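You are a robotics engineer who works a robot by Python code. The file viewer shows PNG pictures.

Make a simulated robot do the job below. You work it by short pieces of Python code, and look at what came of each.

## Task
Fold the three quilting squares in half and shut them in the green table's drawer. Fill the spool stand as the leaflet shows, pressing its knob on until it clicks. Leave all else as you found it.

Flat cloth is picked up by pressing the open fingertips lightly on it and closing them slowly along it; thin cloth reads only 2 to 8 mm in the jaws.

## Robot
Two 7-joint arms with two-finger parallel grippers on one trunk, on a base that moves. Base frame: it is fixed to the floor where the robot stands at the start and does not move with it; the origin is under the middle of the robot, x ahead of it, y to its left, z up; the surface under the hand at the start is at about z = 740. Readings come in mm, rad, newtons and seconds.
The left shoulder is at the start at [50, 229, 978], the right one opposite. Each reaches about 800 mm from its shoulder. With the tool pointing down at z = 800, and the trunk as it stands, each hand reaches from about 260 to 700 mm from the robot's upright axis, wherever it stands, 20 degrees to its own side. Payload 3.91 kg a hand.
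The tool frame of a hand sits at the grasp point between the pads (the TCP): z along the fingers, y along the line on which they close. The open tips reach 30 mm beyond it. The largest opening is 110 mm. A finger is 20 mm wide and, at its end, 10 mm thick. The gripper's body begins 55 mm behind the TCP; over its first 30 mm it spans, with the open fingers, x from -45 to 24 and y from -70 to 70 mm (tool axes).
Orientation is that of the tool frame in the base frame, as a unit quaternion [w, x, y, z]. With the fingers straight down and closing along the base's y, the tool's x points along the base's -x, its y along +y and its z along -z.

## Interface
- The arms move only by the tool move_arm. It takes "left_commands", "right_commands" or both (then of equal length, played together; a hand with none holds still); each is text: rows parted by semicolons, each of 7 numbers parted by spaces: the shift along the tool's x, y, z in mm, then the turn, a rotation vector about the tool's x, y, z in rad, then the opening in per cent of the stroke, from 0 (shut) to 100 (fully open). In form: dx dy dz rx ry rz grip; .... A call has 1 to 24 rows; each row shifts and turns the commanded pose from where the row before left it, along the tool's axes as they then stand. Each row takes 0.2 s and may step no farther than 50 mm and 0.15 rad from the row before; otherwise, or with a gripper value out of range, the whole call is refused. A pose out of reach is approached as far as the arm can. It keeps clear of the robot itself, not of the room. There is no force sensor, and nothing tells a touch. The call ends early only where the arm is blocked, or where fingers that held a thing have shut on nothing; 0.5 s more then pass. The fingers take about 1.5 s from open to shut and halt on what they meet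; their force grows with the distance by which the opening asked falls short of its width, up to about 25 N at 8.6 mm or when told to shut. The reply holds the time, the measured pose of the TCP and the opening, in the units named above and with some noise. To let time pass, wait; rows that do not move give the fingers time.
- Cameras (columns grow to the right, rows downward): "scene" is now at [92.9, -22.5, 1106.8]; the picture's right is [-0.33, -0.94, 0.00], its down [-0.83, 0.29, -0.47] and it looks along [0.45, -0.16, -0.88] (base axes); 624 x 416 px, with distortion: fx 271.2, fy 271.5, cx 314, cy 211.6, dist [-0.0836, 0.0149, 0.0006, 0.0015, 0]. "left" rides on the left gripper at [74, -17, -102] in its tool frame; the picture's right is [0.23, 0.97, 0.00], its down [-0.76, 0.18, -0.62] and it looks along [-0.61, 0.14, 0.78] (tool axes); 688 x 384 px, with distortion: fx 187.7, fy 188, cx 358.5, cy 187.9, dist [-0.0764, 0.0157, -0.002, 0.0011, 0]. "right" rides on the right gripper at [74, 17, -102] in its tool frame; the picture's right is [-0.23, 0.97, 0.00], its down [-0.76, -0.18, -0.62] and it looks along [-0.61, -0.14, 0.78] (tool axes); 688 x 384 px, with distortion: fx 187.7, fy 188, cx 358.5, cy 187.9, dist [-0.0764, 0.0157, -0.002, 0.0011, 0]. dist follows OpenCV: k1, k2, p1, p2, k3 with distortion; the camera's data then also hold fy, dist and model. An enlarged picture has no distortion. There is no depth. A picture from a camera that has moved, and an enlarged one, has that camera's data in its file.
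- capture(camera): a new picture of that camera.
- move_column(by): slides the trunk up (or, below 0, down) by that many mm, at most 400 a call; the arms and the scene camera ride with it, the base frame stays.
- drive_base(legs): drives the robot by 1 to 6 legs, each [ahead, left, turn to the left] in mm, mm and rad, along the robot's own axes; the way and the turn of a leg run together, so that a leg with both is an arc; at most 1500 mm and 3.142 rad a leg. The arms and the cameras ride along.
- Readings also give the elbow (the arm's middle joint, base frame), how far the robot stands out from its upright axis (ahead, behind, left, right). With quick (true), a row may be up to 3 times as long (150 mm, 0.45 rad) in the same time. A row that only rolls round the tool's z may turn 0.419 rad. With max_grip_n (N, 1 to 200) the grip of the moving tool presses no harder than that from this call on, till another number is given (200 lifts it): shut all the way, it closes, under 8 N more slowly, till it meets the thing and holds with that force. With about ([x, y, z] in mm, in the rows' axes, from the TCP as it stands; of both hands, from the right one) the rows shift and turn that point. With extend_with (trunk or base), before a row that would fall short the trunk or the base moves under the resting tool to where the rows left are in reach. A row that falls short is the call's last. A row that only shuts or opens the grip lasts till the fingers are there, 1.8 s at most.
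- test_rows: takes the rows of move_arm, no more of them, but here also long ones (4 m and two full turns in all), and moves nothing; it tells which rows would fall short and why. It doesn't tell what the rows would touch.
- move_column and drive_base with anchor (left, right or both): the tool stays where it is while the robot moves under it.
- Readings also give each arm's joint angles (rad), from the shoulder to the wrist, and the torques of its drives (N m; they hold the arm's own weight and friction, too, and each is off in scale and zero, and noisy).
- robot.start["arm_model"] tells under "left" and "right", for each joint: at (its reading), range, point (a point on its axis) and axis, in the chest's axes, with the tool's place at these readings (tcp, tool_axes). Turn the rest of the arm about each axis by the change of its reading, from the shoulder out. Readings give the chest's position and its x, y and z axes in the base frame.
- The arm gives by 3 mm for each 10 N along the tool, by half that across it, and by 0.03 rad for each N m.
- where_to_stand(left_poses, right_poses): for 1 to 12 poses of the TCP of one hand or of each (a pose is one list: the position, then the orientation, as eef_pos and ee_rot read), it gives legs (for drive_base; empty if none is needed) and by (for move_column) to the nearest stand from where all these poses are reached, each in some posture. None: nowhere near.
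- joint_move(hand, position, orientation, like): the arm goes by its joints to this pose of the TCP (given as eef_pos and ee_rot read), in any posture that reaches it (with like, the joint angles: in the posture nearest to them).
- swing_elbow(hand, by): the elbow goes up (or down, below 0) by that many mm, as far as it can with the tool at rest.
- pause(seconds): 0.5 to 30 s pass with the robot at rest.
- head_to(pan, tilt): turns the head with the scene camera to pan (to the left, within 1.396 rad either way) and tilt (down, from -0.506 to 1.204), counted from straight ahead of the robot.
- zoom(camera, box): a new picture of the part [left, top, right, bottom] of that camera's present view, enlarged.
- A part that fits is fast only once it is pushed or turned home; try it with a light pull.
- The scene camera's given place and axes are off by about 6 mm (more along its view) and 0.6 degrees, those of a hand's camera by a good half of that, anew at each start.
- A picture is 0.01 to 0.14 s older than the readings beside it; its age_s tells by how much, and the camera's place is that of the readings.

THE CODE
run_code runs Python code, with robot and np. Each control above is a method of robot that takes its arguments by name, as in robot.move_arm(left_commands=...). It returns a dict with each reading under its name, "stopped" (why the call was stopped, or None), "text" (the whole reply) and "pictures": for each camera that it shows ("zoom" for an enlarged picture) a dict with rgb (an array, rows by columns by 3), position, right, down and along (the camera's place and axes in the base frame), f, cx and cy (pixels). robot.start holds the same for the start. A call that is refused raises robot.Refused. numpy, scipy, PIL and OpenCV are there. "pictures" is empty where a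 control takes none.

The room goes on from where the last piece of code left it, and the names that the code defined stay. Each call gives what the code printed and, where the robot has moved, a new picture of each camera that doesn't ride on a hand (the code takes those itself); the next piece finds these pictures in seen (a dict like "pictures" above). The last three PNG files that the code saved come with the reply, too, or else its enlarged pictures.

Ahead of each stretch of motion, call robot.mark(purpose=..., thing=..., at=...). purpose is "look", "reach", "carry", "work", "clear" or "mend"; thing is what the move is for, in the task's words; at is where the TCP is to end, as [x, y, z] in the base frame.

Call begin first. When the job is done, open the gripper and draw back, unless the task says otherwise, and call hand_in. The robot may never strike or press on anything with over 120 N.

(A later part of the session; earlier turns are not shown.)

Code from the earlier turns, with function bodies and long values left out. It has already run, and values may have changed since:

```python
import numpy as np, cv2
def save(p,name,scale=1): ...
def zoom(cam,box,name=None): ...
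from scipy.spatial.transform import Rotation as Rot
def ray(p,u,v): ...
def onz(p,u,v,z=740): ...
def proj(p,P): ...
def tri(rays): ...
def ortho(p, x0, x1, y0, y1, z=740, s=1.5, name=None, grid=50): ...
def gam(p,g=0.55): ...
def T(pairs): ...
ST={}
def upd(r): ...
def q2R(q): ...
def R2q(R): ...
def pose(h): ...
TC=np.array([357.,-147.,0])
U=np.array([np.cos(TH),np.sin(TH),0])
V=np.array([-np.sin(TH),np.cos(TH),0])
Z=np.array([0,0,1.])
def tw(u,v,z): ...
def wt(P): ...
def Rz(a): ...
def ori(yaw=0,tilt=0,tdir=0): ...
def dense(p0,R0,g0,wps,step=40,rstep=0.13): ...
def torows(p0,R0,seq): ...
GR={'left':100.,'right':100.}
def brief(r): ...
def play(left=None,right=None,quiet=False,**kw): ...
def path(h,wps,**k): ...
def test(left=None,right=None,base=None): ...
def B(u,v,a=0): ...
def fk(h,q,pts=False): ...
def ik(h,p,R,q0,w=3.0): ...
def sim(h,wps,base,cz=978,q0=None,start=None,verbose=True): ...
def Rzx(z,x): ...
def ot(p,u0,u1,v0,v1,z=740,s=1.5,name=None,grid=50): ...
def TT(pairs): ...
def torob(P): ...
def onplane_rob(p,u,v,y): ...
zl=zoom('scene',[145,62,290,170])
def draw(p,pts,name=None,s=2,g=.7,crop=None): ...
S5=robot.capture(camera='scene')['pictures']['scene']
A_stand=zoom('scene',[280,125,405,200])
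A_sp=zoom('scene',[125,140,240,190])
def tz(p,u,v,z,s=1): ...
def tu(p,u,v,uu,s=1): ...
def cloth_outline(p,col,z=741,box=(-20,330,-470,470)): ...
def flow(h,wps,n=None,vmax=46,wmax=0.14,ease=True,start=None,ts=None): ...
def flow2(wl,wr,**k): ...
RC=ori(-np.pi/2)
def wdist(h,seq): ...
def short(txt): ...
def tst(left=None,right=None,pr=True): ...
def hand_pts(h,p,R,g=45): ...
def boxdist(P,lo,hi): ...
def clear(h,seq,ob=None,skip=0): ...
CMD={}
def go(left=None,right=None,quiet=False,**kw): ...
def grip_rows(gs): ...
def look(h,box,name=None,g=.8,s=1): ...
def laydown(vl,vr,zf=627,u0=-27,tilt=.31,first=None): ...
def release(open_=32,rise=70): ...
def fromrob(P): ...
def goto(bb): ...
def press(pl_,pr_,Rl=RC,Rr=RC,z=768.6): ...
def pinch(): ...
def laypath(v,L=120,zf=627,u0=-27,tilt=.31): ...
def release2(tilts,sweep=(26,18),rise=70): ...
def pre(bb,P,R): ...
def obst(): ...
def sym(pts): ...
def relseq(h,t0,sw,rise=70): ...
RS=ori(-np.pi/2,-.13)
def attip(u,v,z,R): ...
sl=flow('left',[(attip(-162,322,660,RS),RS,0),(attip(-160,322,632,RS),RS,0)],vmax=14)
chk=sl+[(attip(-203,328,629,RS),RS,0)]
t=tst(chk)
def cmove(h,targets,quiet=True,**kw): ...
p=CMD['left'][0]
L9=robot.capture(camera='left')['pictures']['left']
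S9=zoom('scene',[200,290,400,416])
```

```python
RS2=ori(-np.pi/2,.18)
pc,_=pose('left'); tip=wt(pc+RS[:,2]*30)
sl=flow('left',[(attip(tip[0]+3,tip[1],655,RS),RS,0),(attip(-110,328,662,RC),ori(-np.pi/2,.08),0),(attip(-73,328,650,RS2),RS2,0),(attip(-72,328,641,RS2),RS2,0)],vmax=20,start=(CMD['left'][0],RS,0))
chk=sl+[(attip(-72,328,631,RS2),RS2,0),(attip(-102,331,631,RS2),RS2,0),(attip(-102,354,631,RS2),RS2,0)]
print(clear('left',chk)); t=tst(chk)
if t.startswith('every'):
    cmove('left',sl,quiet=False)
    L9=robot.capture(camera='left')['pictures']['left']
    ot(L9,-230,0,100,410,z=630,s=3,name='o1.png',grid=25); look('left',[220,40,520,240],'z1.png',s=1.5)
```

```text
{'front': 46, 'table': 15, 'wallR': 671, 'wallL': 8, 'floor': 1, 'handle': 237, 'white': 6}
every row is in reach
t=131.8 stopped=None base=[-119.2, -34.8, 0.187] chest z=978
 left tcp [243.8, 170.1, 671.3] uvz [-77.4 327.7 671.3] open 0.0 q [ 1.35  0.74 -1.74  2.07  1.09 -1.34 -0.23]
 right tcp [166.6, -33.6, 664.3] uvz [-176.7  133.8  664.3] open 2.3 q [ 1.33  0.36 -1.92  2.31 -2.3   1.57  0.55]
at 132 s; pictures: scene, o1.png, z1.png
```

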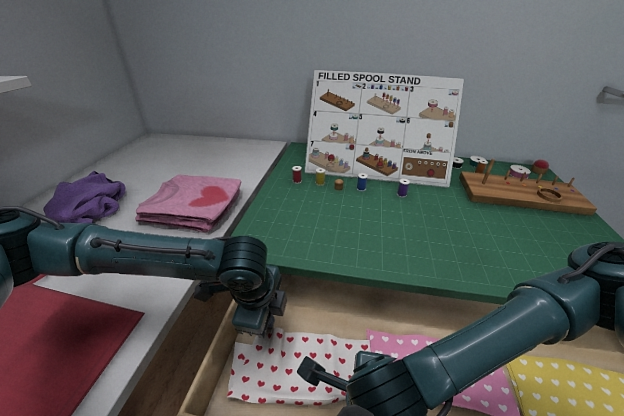

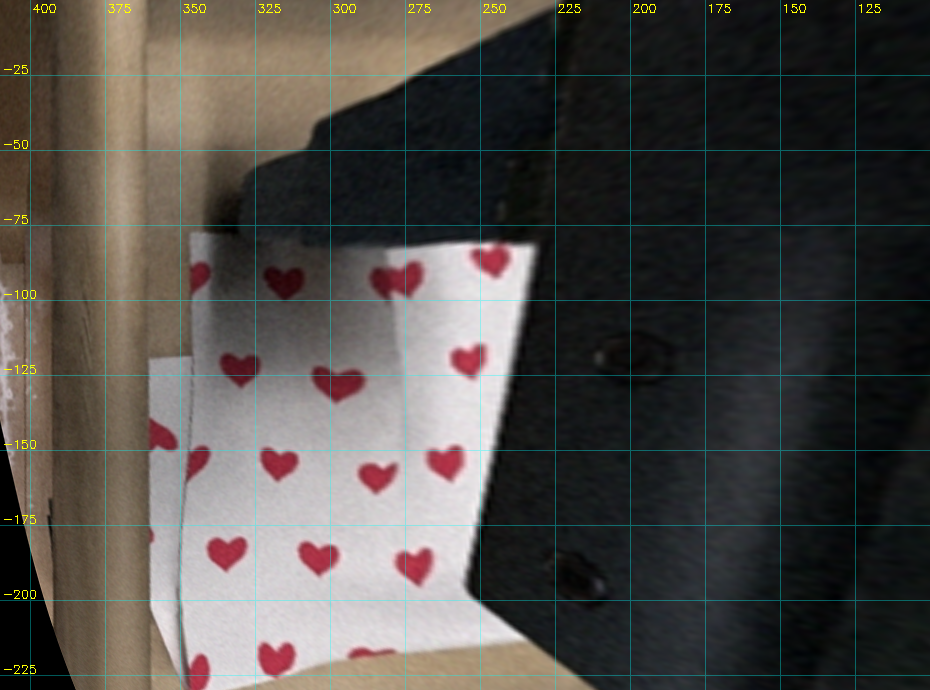

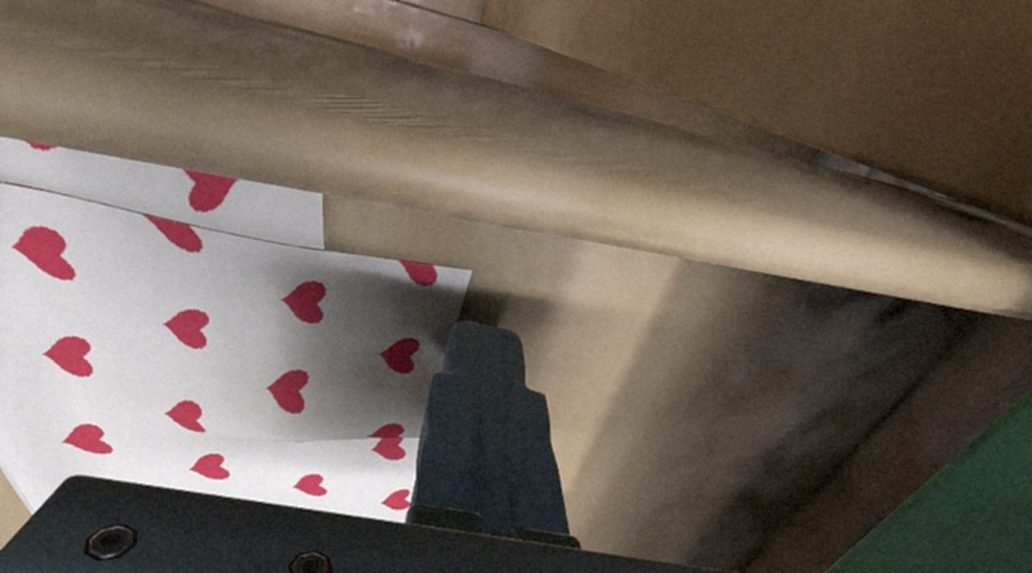

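```python
cmove('left',[(attip(-79,328,636,RS2),RS2,0),(attip(-80,328,629.8,RS2),RS2,0)])
lag=(pose('left')[0]-CMD['left'][0])[2]; print(round(lag,1))
if lag<1.0:
    cmove('left',[(CMD['left'][0]-Z*1.3,RS2,0)]); print((pose('left')[0]-CMD['left'][0]).round(1))
p=CMD['left'][0]
cmove('left',[(p-U*d+V*d*.25,RS2,0) for d in(3,7,12,17,22)])
print((pose('left')[0]-CMD['left'][0]).round(1))
L9=robot.capture(camera='left')['pictures']['left']; S9=zoom('scene',[200,290,400,416])
ot(L9,-260,-30,100,410,z=630,s=3,name='o1.png',grid=25); ot(S9,-260,-30,100,410,z=630,s=3,name='o2.png',grid=25); look('left',[160,40,480,240],'z1.png',s=1.5);
```

```text
2.6
[ 1.5 -0.6  2.8]
at 134 s; pictures: scene, o1.png, o2.png, z1.png
```

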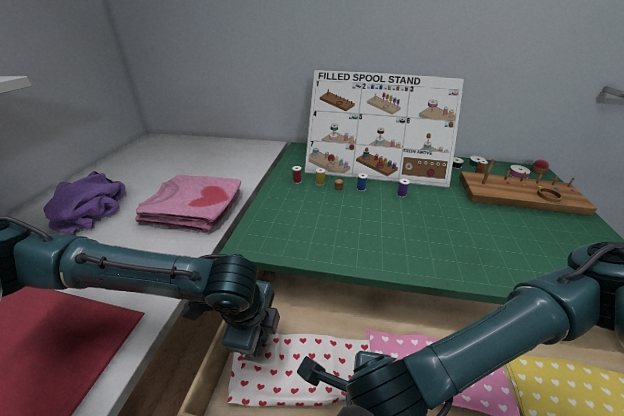

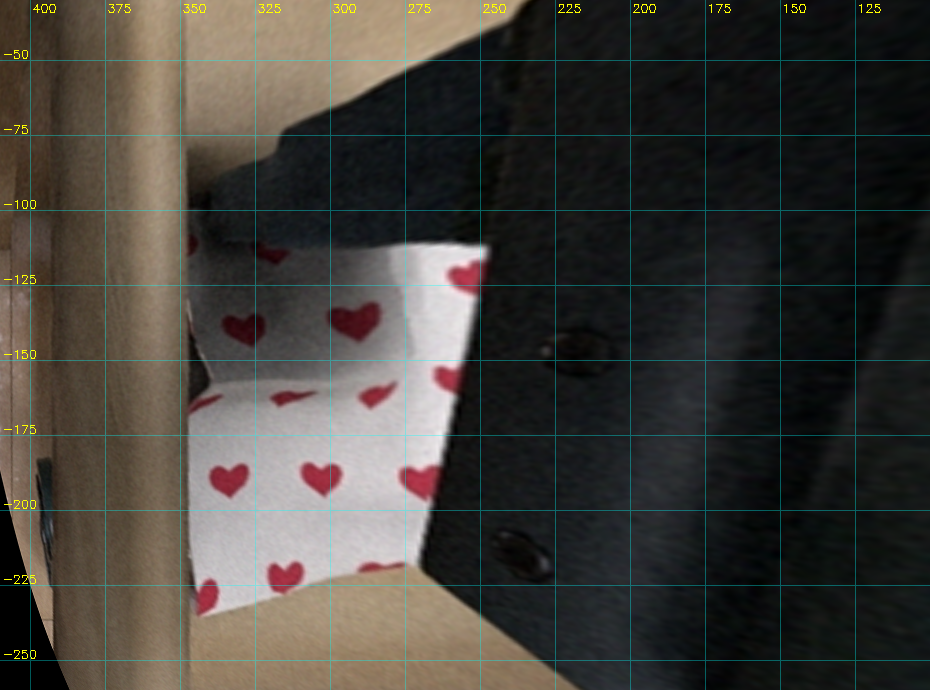

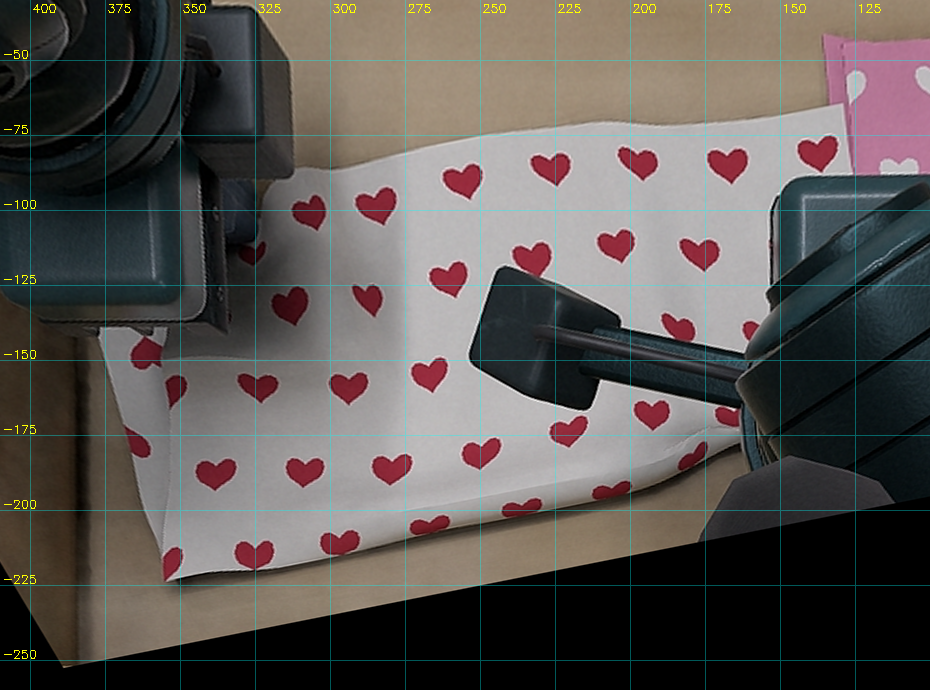

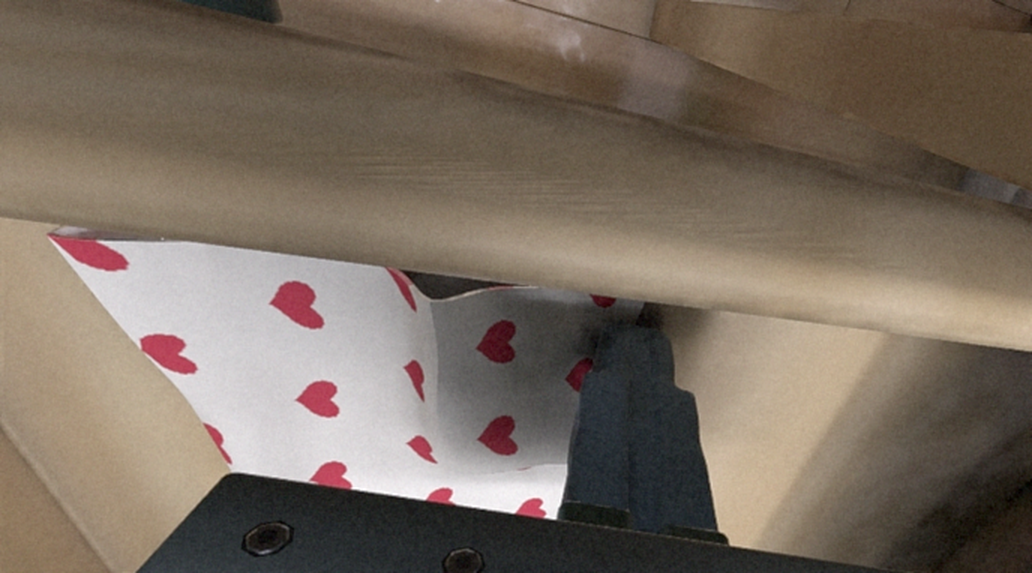

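```python
Sx=robot.capture(camera='scene')['pictures']['scene']
for z in(740,750,760): print(z,[tz(Sx,a,b,z) for a,b in[(287,141),(217,252),(165,335),(113,412)]])
Lw=robot.capture(camera='left')['pictures']['left']; save(gam(Lw,.7),'left.png',1.5)
look('scene',[150,250,300,370],'z2.png',s=1.5);
```

```text
740 [array([586.5, 470.9, 740. ]), array([  2.2, 456.2, 740. ]), array([-183.3,  454.1,  740. ]), array([-295. ,  459.2,  740. ])]
750 [array([563.4, 463.7, 750. ]), array([ -6.4, 449.4, 750. ]), array([-187.2,  447.3,  750. ]), array([-296.1,  452.3,  750. ])]
760 [array([540.3, 456.5, 760. ]), array([-14.9, 442.6, 760. ]), array([-191.2,  440.6,  760. ]), array([-297.3,  445.4,  760. ])]
at 134 s; pictures: left.png, z2.png
```

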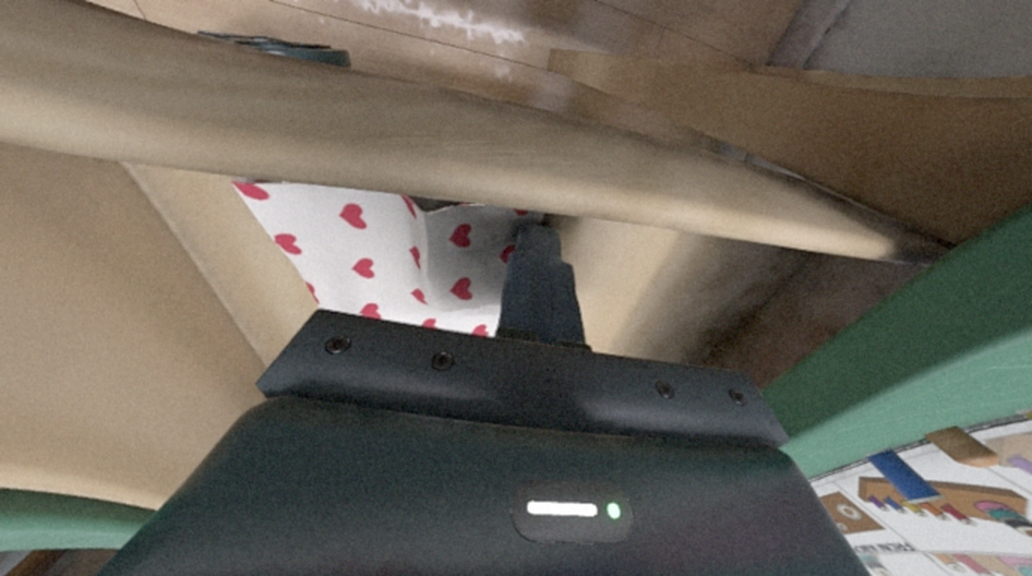

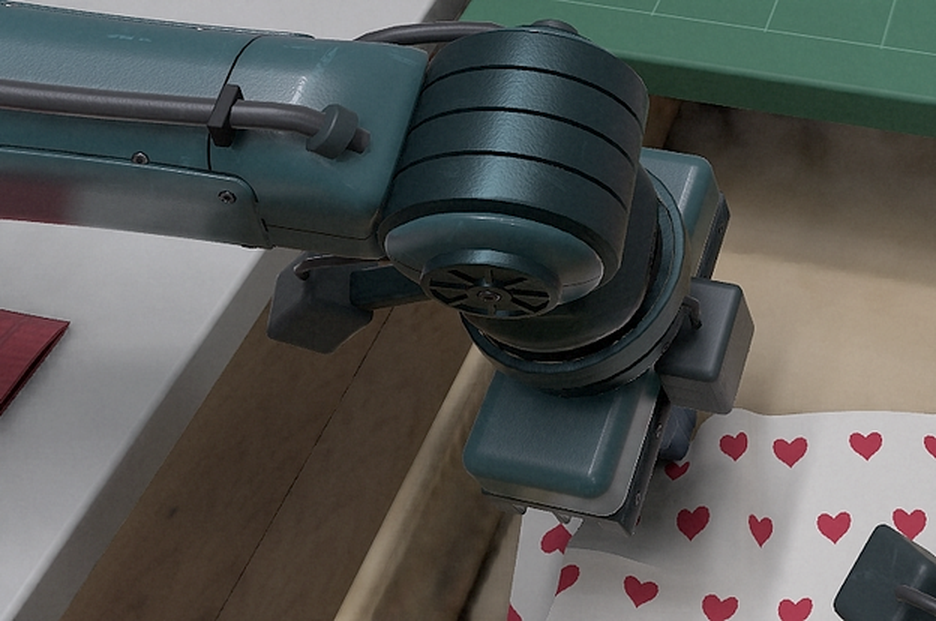

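```python
def leanv(R,a): return Rot.from_rotvec(U*a).as_matrix()@R   # a>0: fingertips toward +v
print(wt(TC+leanv(RS2,.1)[:,2]).round(2))
t0=wt(CMD['left'][0]+RS2[:,2]*30); print(t0)
seq=[]
for f in(.15,.35,.6,.82,1):
    Rr=leanv(RS2,.1*f); seq.append((attip(t0[0]-7*f,t0[1]+22*f,t0[2]+1.2*f,Rr),Rr,0))
print(clear('left',seq))
cmove('left',seq); RS3=seq[-1][1]
print((pose('left')[0]-CMD['left'][0]).round(1))
L9=robot.capture(camera='left')['pictures']['left']; S9=zoom('scene',[200,290,400,416])
ot(S9,-260,-30,100,410,z=630,s=3,name='o2.png',grid=25); look('left',[160,40,480,240],'z1.png',s=1.5);
```

```text
[ 0.18  0.1  -0.98]
[-102.   333.5  629.8]
{'front': 75, 'table': 47, 'wallR': 680, 'wallL': 13, 'floor': 0, 'handle': 258, 'white': 15}
[ 0.9 -0.8  2.4]
at 136 s; pictures: scene, o2.png, z1.png
```

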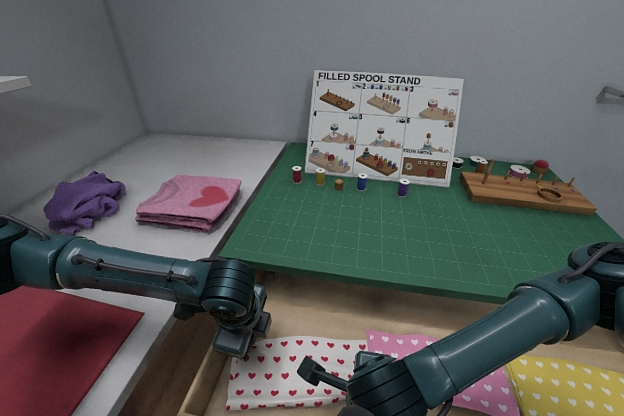

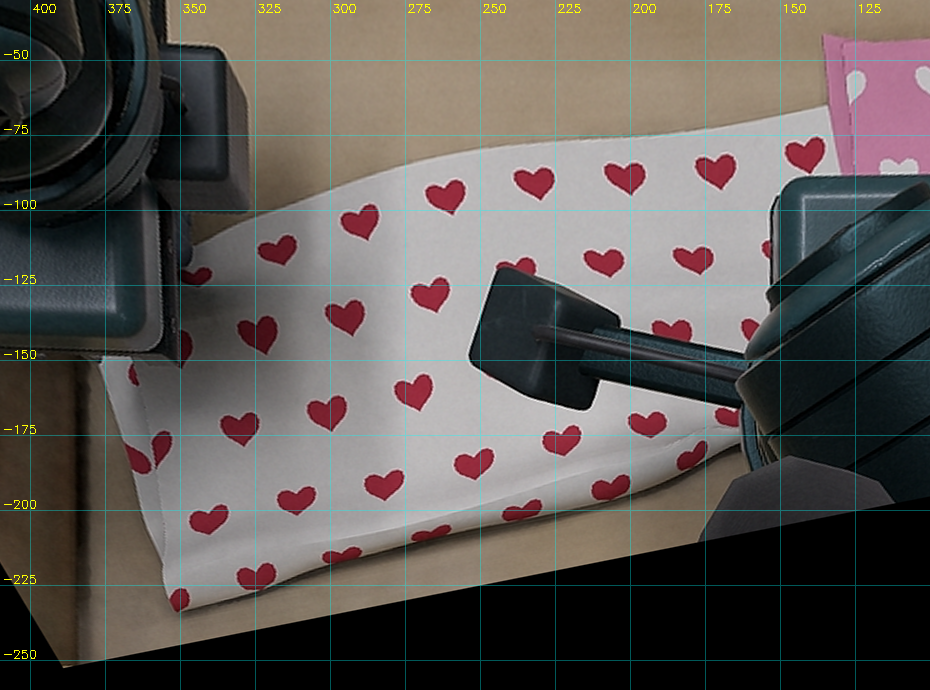

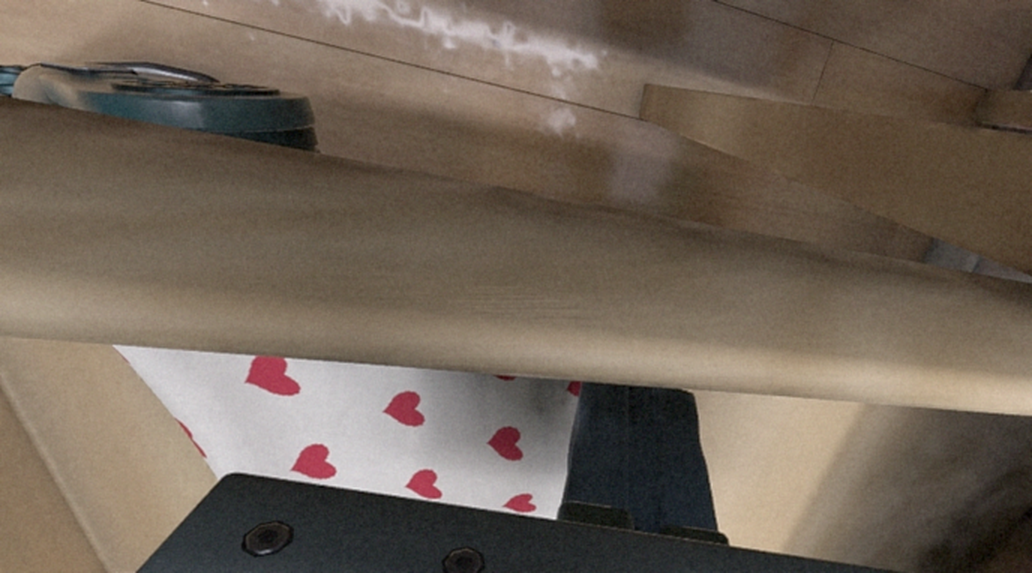

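```python
t0=wt(CMD['left'][0]+RS3[:,2]*30)
sr=relseq('right',.31,14,75)
sl=flow('left',[(attip(t0[0],t0[1],645,RS3),RS3,0),(attip(t0[0]+5,t0[1]-25,712,RS2),RS2,0)],n=len(sr),start=(CMD['left'][0],RS3,0))
print(clear('left',sl),clear('right',sr))
robot.mark(purpose="clear",thing="folded white square in the drawer",at=sl[-1][0].tolist())
r=upd(robot.move_arm(left_commands=torows(CMD['left'][0],RS3,sl),right_commands=torows(*pose('right'),sr))); brief(r)
CMD['left']=sl[-1]; CMD['right']=sr[-1]; GR['right']=sr[-1][2]
L9=robot.capture(camera='left')['pictures']['left']; R9=robot.capture(camera='right')['pictures']['right']
ot(L9,-260,-30,100,410,z=631,s=3,name='o1.png',grid=25); ot(R9,-260,-30,0,310,z=631,s=3,name='o2.png',grid=25); look('scene',[190,290,420,416],'z3.png',s=1.5);
```

```text
{'front': 77, 'table': 52, 'wallR': 681, 'wallL': 16, 'floor': 12, 'handle': 266, 'white': 17} {'front': 7, 'table': 119, 'wallR': 480, 'wallL': 157, 'floor': 3, 'handle': 52, 'white': 226}
t=137.9 stopped=None base=[-119.2, -34.8, 0.187] chest z=979
 left tcp [211.5, 169.0, 742.2] uvz [-109.6  330.2  742.2] open 0.0 q [ 1.46  0.8  -1.65  2.26  1.24 -1.47 -0.16]
 right tcp [162.4, -34.3, 740.9] uvz [-180.9  133.6  740.9] open 33.1 q [ 1.45  0.42 -1.67  2.34 -1.86  1.59  0.43]
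at 138 s; pictures: scene, o1.png, o2.png, z3.png
```

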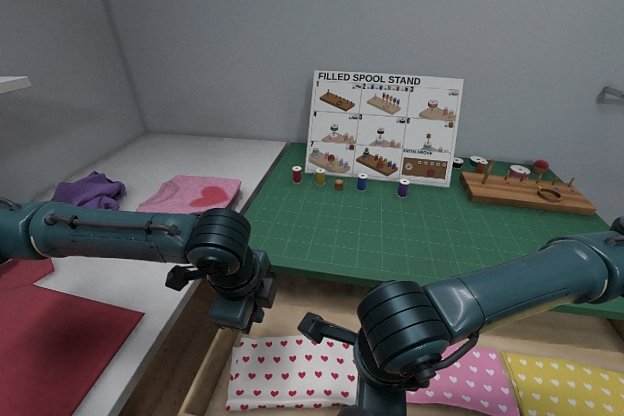

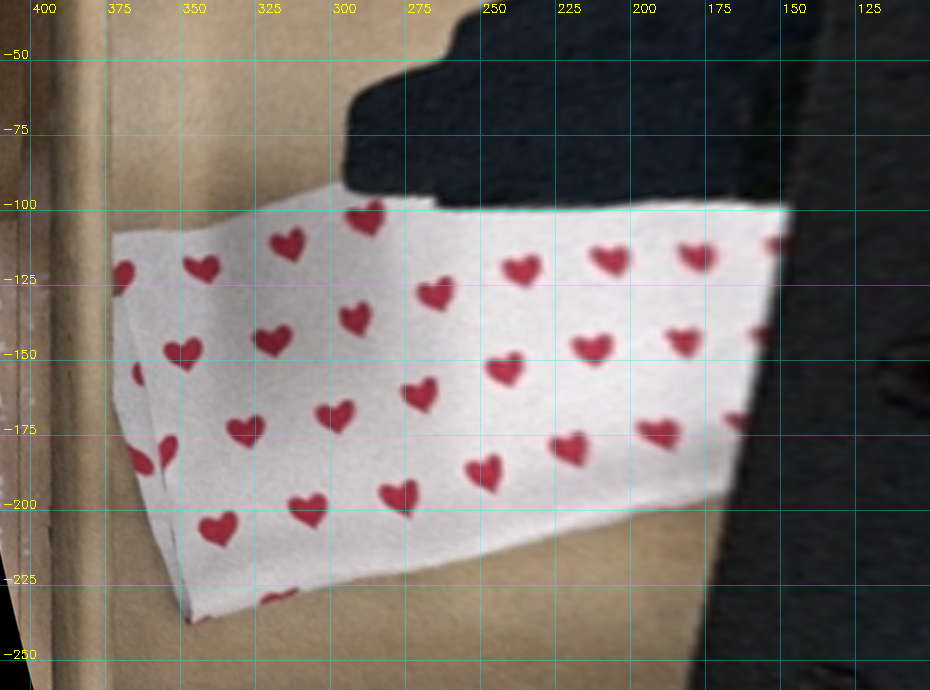

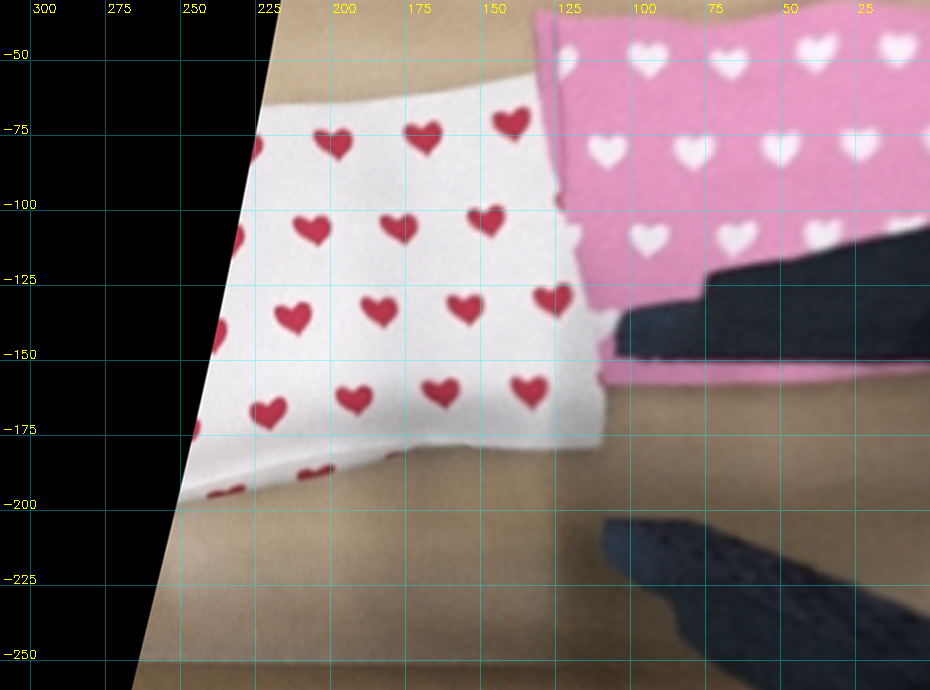

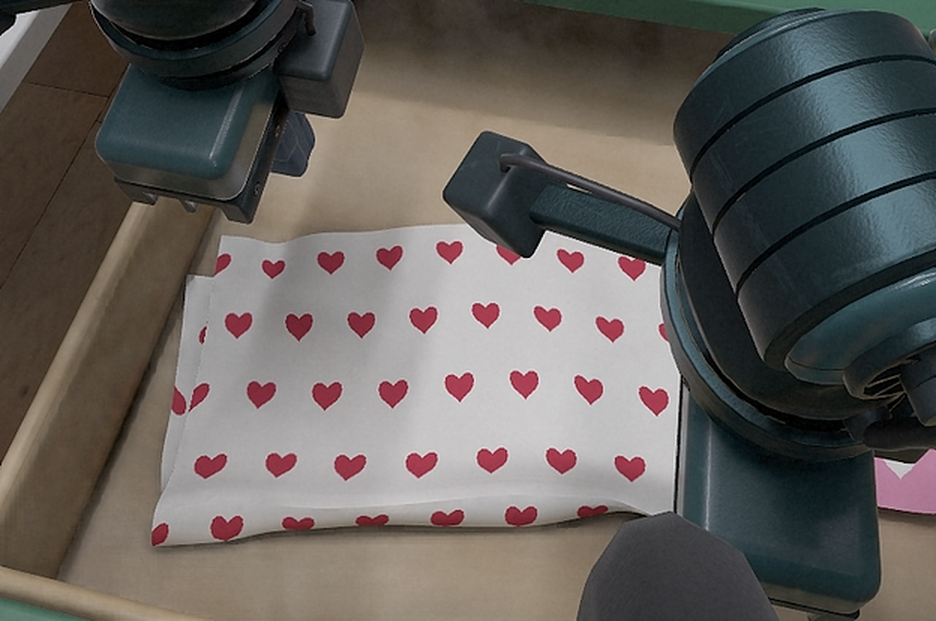

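```python
Sx=robot.capture(camera='scene')['pictures']['scene']
print('yellow FL now',tz(Sx,503,352,629), 'before (-63.8,-125)')
a=zoom('scene',[160,340,280,416]); save(gam(a,.7),'z1.png',1.5)
ot(gam(L9,.7),-380,-30,0,450,z=708,s=2,name='o1.png',grid=25); ot(gam(R9,.7),-380,-30,-200,250,z=708,s=2,name='o2.png',grid=25);
```

```text
yellow FL now [ -46.4 -128.4  629. ] before (-63.8,-125)
at 138 s; pictures: z1.png, o1.png, o2.png
```

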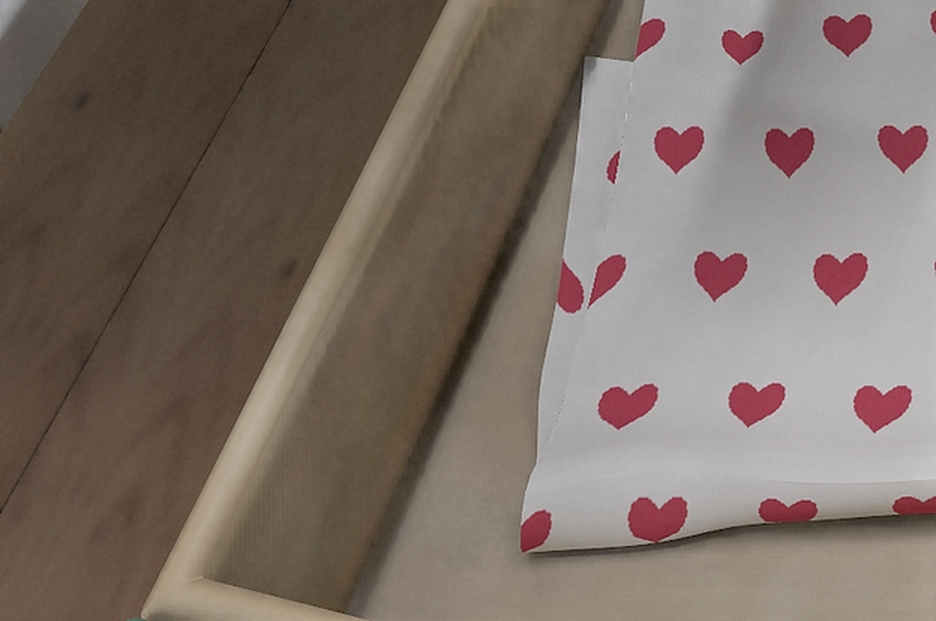

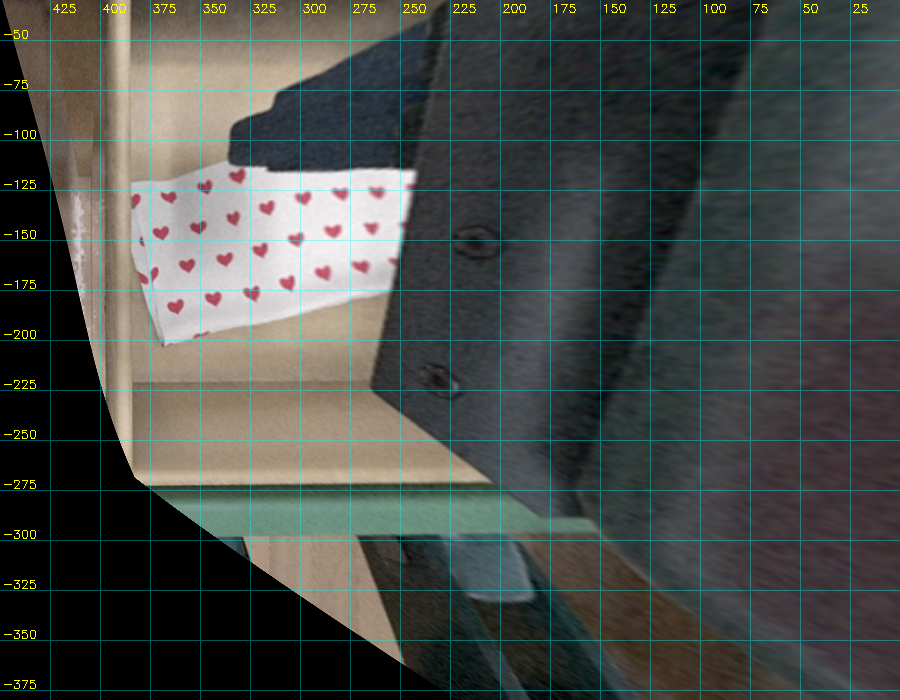

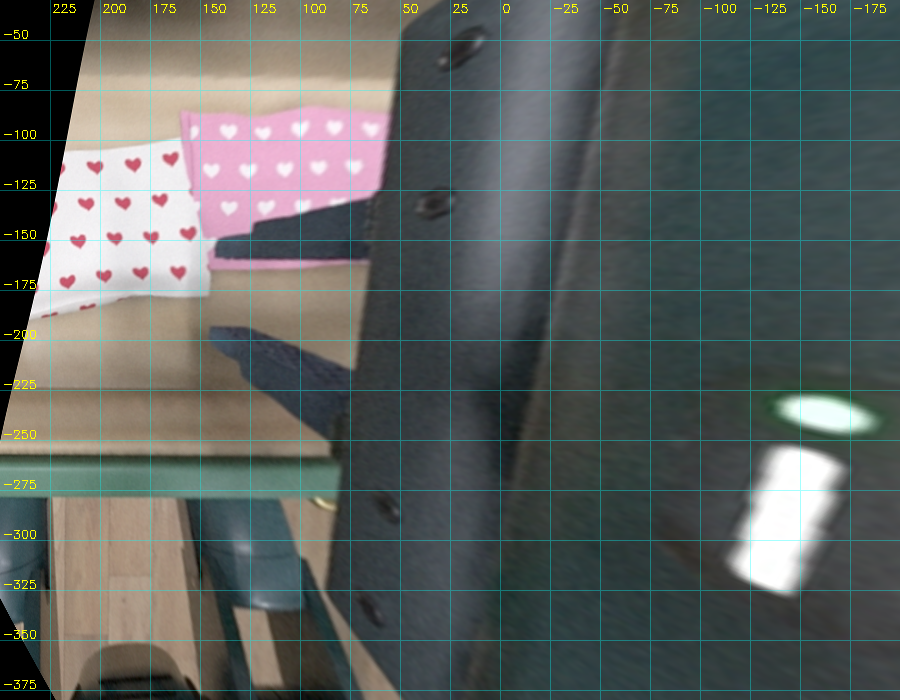

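```python
B_stand=zoom('scene',[445,140,605,225]); B_sp=zoom('scene',[280,150,420,205]); B_leaf=zoom('scene',[295,60,480,200])
save(B_stand,'z1.png',2); save(B_sp,'z2.png',2); save(A_sp,'z3.png',2)
```

```text
at 138 s; pictures: z1.png, z2.png, z3.png
```

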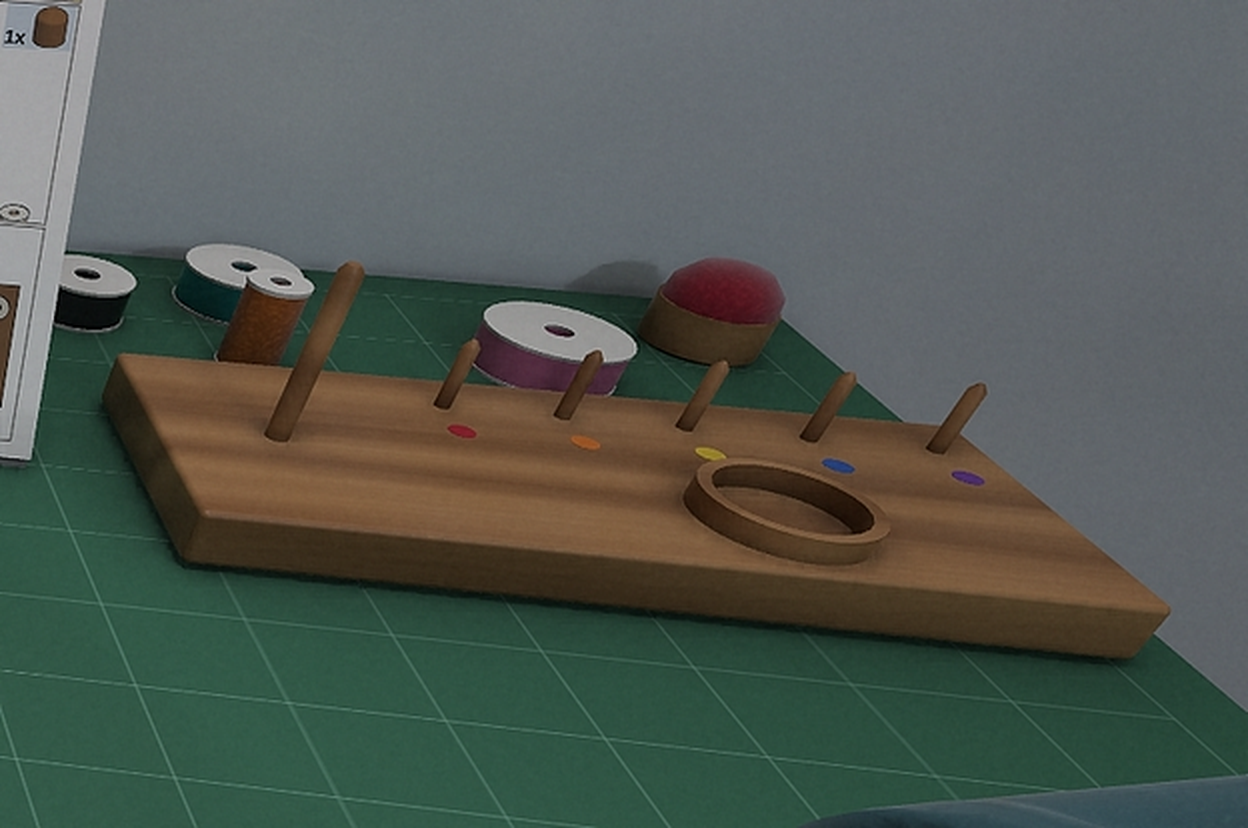

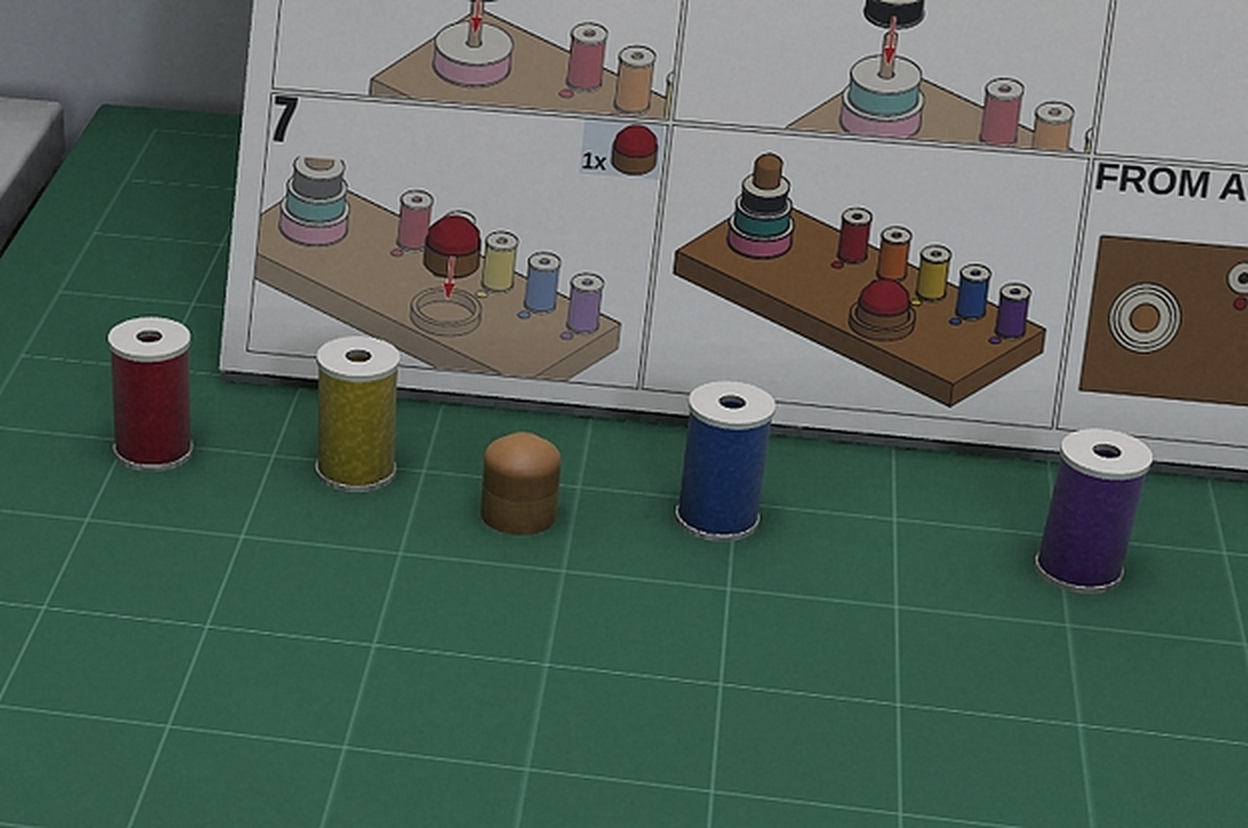

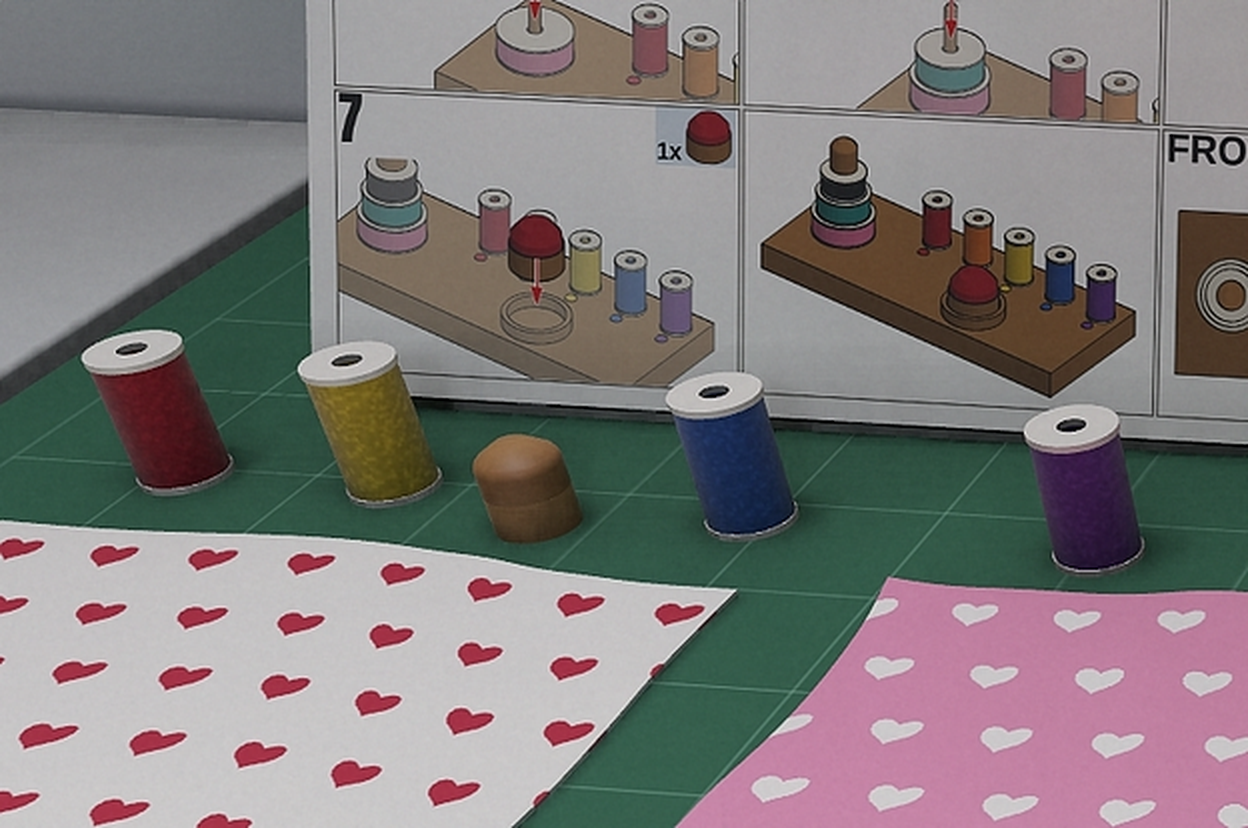

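```python
OB={}
for nm,(a,b) in {'red':((131,349),(149,336)),'yellow':((346,361),(358,355)),'blue':((713,392),(732,402)),'purple':((1071,426),(1106,451)),'knob':((517,443),(522,440))}.items():
    OB[nm],e=TT([(A_sp,*a,2),(B_sp,*b,2)]); print(nm,OB[nm],e)
for nm,(a,b) in {'tall_tip':((205,174),(354,263)),'tall_base':((208,385),(277,435)),'p0tip':((441,266),(474,340)),'p0':((438,346),(442,404)),'p1tip':((572,273),(597,351)),'p1':((567,352),(563,414)),'p2tip':((706,280),(724,361)),'p2':((697,360),(685,426)),'p3tip':((840,286),(852,373)),'p3':((829,367),(810,437)),'p4tip':((975,293),(982,384)),'p4':((961,374),(935,448)),
   'ring':((704,432),(793,503)),'black':((177,217),(87,274)),'orange':((331,213),(280,281)),'teal':((374,203),(244,266)),'pinkreel':((677,263),(559,331)),'cushion':((890,180),(727,265)),'boardNL':((47,474),(203,514)),'boardNR':((1058,530),(1170,609)),'boardFL':((114,303),(121,354)),'tableFR':((1010,235),(775,305))}.items():
    OB[nm],e=TT([(A_stand,*a,1.8),(B_stand,*b,2)]); print(nm,OB[nm],e)
for nm,(a,b) in {'leafTL':((153.5,69.5),(313.5,70.5)),'leafTR':((280.5,69),(464,79)),'leafBR':((275.5,169),(449.5,187)),'leafBL':((152,163),(305,173))}.items():
    OB[nm],e=TT([(S5,*a,1),(Sx,*b,1)]); print(nm,OB[nm],e)
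print('support',tz(zl,1037,580,742,1.8))
def width(p,a,b,P,s):
    d=(tw(*P)-p['position'])@p['along']; return abs(a-b)/s/p['f']*d
print('spool',width(B_sp,689,775,OB['blue'],2),'thread',width(B_sp,685,765,OB['blue']-[0,0,20],2),'hole',width(B_sp,718,745,OB['blue'],2),'knob',width(B_sp,484,560,OB['knob']-[0,0,10],2))
for nm,a,b in[('black',124,231),('teal',311,437),('pinkreel',600,755),('cushion',826,945),('ring',613,795),('p2',689,706),('tall_base',195,222)]: print(nm,round(width(A_stand,a,b,OB[nm],1.8),1))
print('ring inner',width(A_stand,628,781,OB['ring'],1.8),'reel hole',width(A_stand,662,692,OB['pinkreel'],1.8))
```

```text
red [308.5 361.1 782.7] [0.3 0.3]
yellow [310.1 294.5 782. ] [0.2 0.2]
blue [305.4 178.6 781. ] [0.3 0.3]
purple [300.   69.  779.6] [0.2 0.2]
knob [298.8 240.8 764.2] [0.2 0.2]
tall_tip [ 368.6 -155.6  836.4] [0.6 0.6]
tall_base [ 366.9 -155.1  762.2] [0.5 0.5]
p0tip [ 409.5 -230.4  790.2] [0.6 0.6]
p0 [ 409.1 -230.3  760.6] [0.3 0.3]
p1tip [ 409.9 -275.3  789.8] [0.6 0.6]
p1 [ 409.6 -275.6  760.8] [0.2 0.2]
p2tip [ 410.6 -320.9  789.6] [0.4 0.4]
p2 [ 410.1 -320.7  760. ] [0.3 0.3]
p3tip [ 410.9 -365.9  789.4] [0.7 0.7]
p3 [ 411.  -366.2  759.6] [0.2 0.2]
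p4tip [ 411.5 -411.   789. ] [0.7 0.7]
p4 [ 412.5 -411.4  758.9] [0.2 0.2]
ring [ 338.3 -321.1  769.7] [0.7 0.7]
black [ 521.6 -119.2  754.5] [0.6 0.6]
orange [ 482.9 -184.3  776. ] [0.5 0.5]
teal [ 546.7 -194.9  753.6] [0.5 0.5]
pinkreel [ 505.9 -315.   752.7] [0.4 0.4]
cushion [ 555.  -396.2  769.4] [0.7 0.7]
boardNL [ 303.9 -112.2  760. ] [0.5 0.5]
boardNR [ 308.8 -431.1  758.2] [0.7 0.7]
boardFL [ 428.9 -111.2  760.8] [0.5 0.5]
tableFR [ 597.9 -453.7  732. ] [0.5 0.5]
leafTL [ 511.8  354.3 1002.2] [1.5 1.5]
leafTR [515.9 -68.3 999.9] [0.2 0.2]
leafBR [363.8 -68.5 740.4] [0.5 0.5]
leafBL [353.4 348.5 745.2] [0.9 0.9]
support [548.5 -67.7 742. ]
spool 26.04691117933818 thread 24.635484834752063 hole 8.177518626071288 knob 23.677418305853152
black 42.2
teal 50.4
pinkreel 59.2
cushion 46.5
ring 58.7
p2 5.9
tall_base 9.2
ring inner 49.31332152996884 reel hole 11.460709044722542
at 138 s; pictures: none, as the robot has not moved
```

```python
DD=294
def push_clear(h,seq,k0):
    global DD
    keep=DD; out={}
    for i,(p,R,g) in enumerate(seq):
        if i>=k0: DD=max(0,min(keep,10-(wt(p+R[:,2]*30)[0]+8)))
        c=clear(h,[(p,R,g),(p,R,g)])
        for k,v in c.items(): out[k]=min(out.get(k,999),v)
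    DD=keep; return out
for vv,yaw,t0,t1 in [(-200,.7,.6,1.0),(-170,.8,.7,1.05),(-220,.6,.5,1.0),(-200,.9,.6,1.1)]:
    Ra=ori(yaw,t0,yaw); Rb=ori(yaw*.6,t1,yaw*.6)
    wr=[(tw(-150,20,785),ori(-1.1,.1,.5),20),(tw(-170,-150,785),ori(-.3,.3,.8),0),(attip(-270,vv-10,748,Ra),Ra,0),(attip(-310,vv,725,Ra),Ra,0),(attip(-303,vv,682,Ra),Ra,0)]
    sr=flow('right',wr)
    sp=flow('right',[(attip(-130,vv+20,678,ori(yaw*.8,(t0+t1*2)/3,yaw*.8)),ori(yaw*.8,(t0+t1*2)/3,yaw*.8),0),(attip(3,vv+30,675,Rb),Rb,0)],start=sr[-1],vmax=30)
    print(vv,yaw,len(sr),len(sp),min(wdist('right',sr+sp)),clear('right',sr),push_clear('right',sp,0))
    print(short(tst(right=sr,pr=False)),'|',short(tst(right=sr[1::2]+[sr[-1]]+sp[::2]+[sp[-1]],pr=False)))
```

```text
-200 0.7 21 11 216 {'front': 4, 'table': 118, 'wallR': 108, 'wallL': 221, 'floor': 56, 'handle': 108, 'white': 265} {'front': -5, 'table': 16, 'wallR': 106, 'wallL': 523, 'floor': 43, 'handle': 89, 'white': 587}
right hand would fall short: row 6, 7, 8, 9, 10, 11, 12, 13, 14, 15, 16, 17, 18 (row 6: joint 4 at its end (1 is at the shoulder); short by 22.0 mm an | right hand would fall short: row 3, 4, 5, 6, 7, 8, 9, 10, 11, 12, 13, 14, 15, 16 (row 3: joint 4 at its end (1 is at the shoulder); short by 22.0 mm a
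-170 0.8 21 11 216 {'front': 5, 'table': 119, 'wallR': 126, 'wallL': 222, 'floor': 54, 'handle': 89, 'white': 266} {'front': -5, 'table': 17, 'wallR': 124, 'wallL': 500, 'floor': 42, 'handle': 60, 'white': 563}
right hand would fall short: row 6, 7, 8, 9, 10, 11, 12, 13, 14, 15, 16, 17, 18 (row 6: joint 4 at its end (1 is at the shoulder); short by 30.0 mm an | right hand would fall short: row 3, 4, 5, 6, 7, 8, 9, 10, 11, 12, 13, 14, 15, 16, 17 (row 3: joint 4 at its end (1 is at the shoulder); short by 35.0 
-220 0.6 20 11 214 {'front': 4, 'table': 118, 'wallR': 99, 'wallL': 221, 'floor': 58, 'handle': 108, 'white': 265} {'front': -5, 'table': 17, 'wallR': 95, 'wallL': 538, 'floor': 43, 'handle': 109, 'white': 603}
right hand would fall short: row 6, 7, 8, 9, 10, 11, 12, 13, 14, 15, 16, 17 (row 6: joint 4 at its end (1 is at the shoulder); short by 21.0 mm and 0. | right hand would fall short: row 3, 4, 5, 6, 7, 8, 9, 10, 11, 12, 13, 14, 15, 16 (row 3: joint 4 at its end (1 is at the shoulder); short by 29.0 mm a
-200 0.9 22 11 215 {'front': 4, 'table': 118, 'wallR': 103, 'wallL': 221, 'floor': 55, 'handle': 108, 'white': 265} {'front': -6, 'table': 14, 'wallR': 99, 'wallL': 537, 'floor': 41, 'handle': 90, 'white': 600}
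right hand would fall short: row 6, 7, 8, 9, 10, 11, 12, 13, 14, 15, 16, 17, 18, 19 (row 6: joint 4 at its end (1 is at the shoulder); short by 23.0 m | right hand would fall short: row 3, 4, 5, 6, 7, 8, 9, 10, 11, 12, 13, 14, 15, 16, 17 (row 3: joint 4 at its end (1 is at the shoulder); short by 30.0
at 138 s; pictures: scene
```

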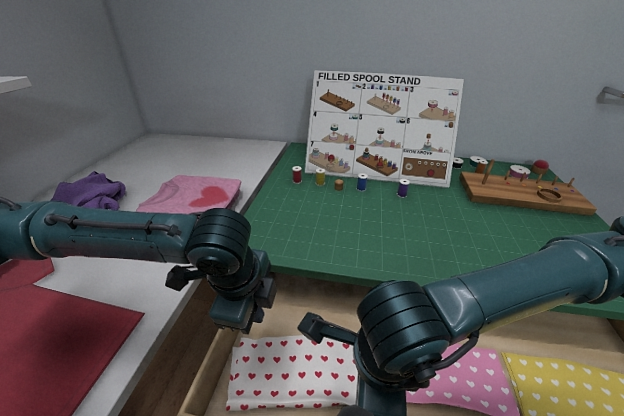

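```python
best=None
for vv,yaw,t0,t1 in [(-200,.7,.6,1.0),(-220,.8,.6,1.0),(-240,.7,.5,1.0),(-200,.9,.65,1.1)]:
    Ra=ori(yaw,t0,yaw); Rb=ori(yaw*.6,t1,yaw*.6)
    wr=[(tw(-135,20,775),ori(-1.1,.05,.8),20),(tw(-145,-150,785),ori(-.3,.25,1.2),0),(attip(-260,vv-25,752,Ra),Ra,0),(attip(-316,vv-8,735,Ra),Ra,0),(attip(-310,vv,682,Ra),Ra,0)]
    sr=flow('right',wr)
    sp=flow('right',[(attip(-130,vv+10,678,ori(yaw*.8,(t0+t1*2)/3,yaw*.8)),ori(yaw*.8,(t0+t1*2)/3,yaw*.8),0),(attip(3,vv+20,675,Rb),Rb,0)],start=sr[-1],vmax=30)
    print(vv,yaw,len(sr),len(sp),min(wdist('right',sr+sp)),clear('right',sr),push_clear('right',sp,0))
    print(short(tst(right=sr,pr=False)),'|',tst(right=sr[1::2]+[sr[-1]]+sp[::2]+[sp[-1]],pr=False)[:200])
```

```text
-200 0.7 22 12 238 {'front': 11, 'table': 104, 'wallR': 110, 'wallL': 218, 'floor': 60, 'handle': 110, 'white': 262} {'front': -5, 'table': 16, 'wallR': 104, 'wallL': 533, 'floor': 43, 'handle': 99, 'white': 597}
right hand would fall short: row 15, 16, 17, 18, 19, 20, 21 (row 15: joint 7 at its end (1 is at the shoulder); short by 8.0 mm and 0.07 rad; another  | right hand would fall short: row 8, 9, 10, 11, 12, 13, 14, 15, 16, 17 (row 8: joint 7 at its end (1 is at the shoulder); short by 23.0 mm and 0.209 rad; another posture of the arm reaches the last pos
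-220 0.8 22 12 249 {'front': 11, 'table': 104, 'wallR': 89, 'wallL': 218, 'floor': 59, 'handle': 110, 'white': 263} {'front': -5, 'table': 15, 'wallR': 82, 'wallL': 557, 'floor': 42, 'handle': 119, 'white': 621}
right hand would fall short: row 15, 16, 17, 18, 19, 20, 21 (row 15: joint 7 at its end (1 is at the shoulder); short by 16.0 mm and 0.14 rad; another | right hand would fall short: row 8, 9, 10, 11, 12, 13, 14, 15, 16, 17, 18, 19 (row 8: joint 7 at its end (1 is at the shoulder); short by 33.0 mm and 0.279 rad; another posture of the arm reaches the 
-240 0.7 21 12 248 {'front': 11, 'table': 104, 'wallR': 81, 'wallL': 218, 'floor': 61, 'handle': 110, 'white': 263} {'front': -5, 'table': 16, 'wallR': 72, 'wallL': 572, 'floor': 43, 'handle': 139, 'white': 637}
right hand would fall short: row 14, 15, 16, 17, 18, 19, 20 (row 14: joint 7 at its end (1 is at the shoulder); short by 6.0 mm and 0.035 rad; another | right hand would fall short: row 7, 8, 9, 10, 11, 12, 13, 14, 15, 16, 17, 18 (row 7: joint 7 at its end (1 is at the shoulder); short by 6.0 mm and 0.035 rad; another posture of the arm reaches the la
-200 0.9 23 12 249 {'front': 11, 'table': 104, 'wallR': 101, 'wallL': 218, 'floor': 58, 'handle': 110, 'white': 263} {'front': -5, 'table': 14, 'wallR': 92, 'wallL': 547, 'floor': 41, 'handle': 100, 'white': 610}
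right hand would fall short: row 15, 16, 17, 18, 19, 20, 21, 22 (row 15: joint 7 at its end (1 is at the shoulder); short by 9.0 mm and 0.087 rad; ano | right hand would fall short: row 8, 9, 10, 11, 12, 13, 14, 15, 16, 17, 18, 19 (row 8: joint 7 at its end (1 is at the shoulder); short by 22.0 mm and 0.227 rad; another posture of the arm reaches the
at 138 s; pictures: scene
```

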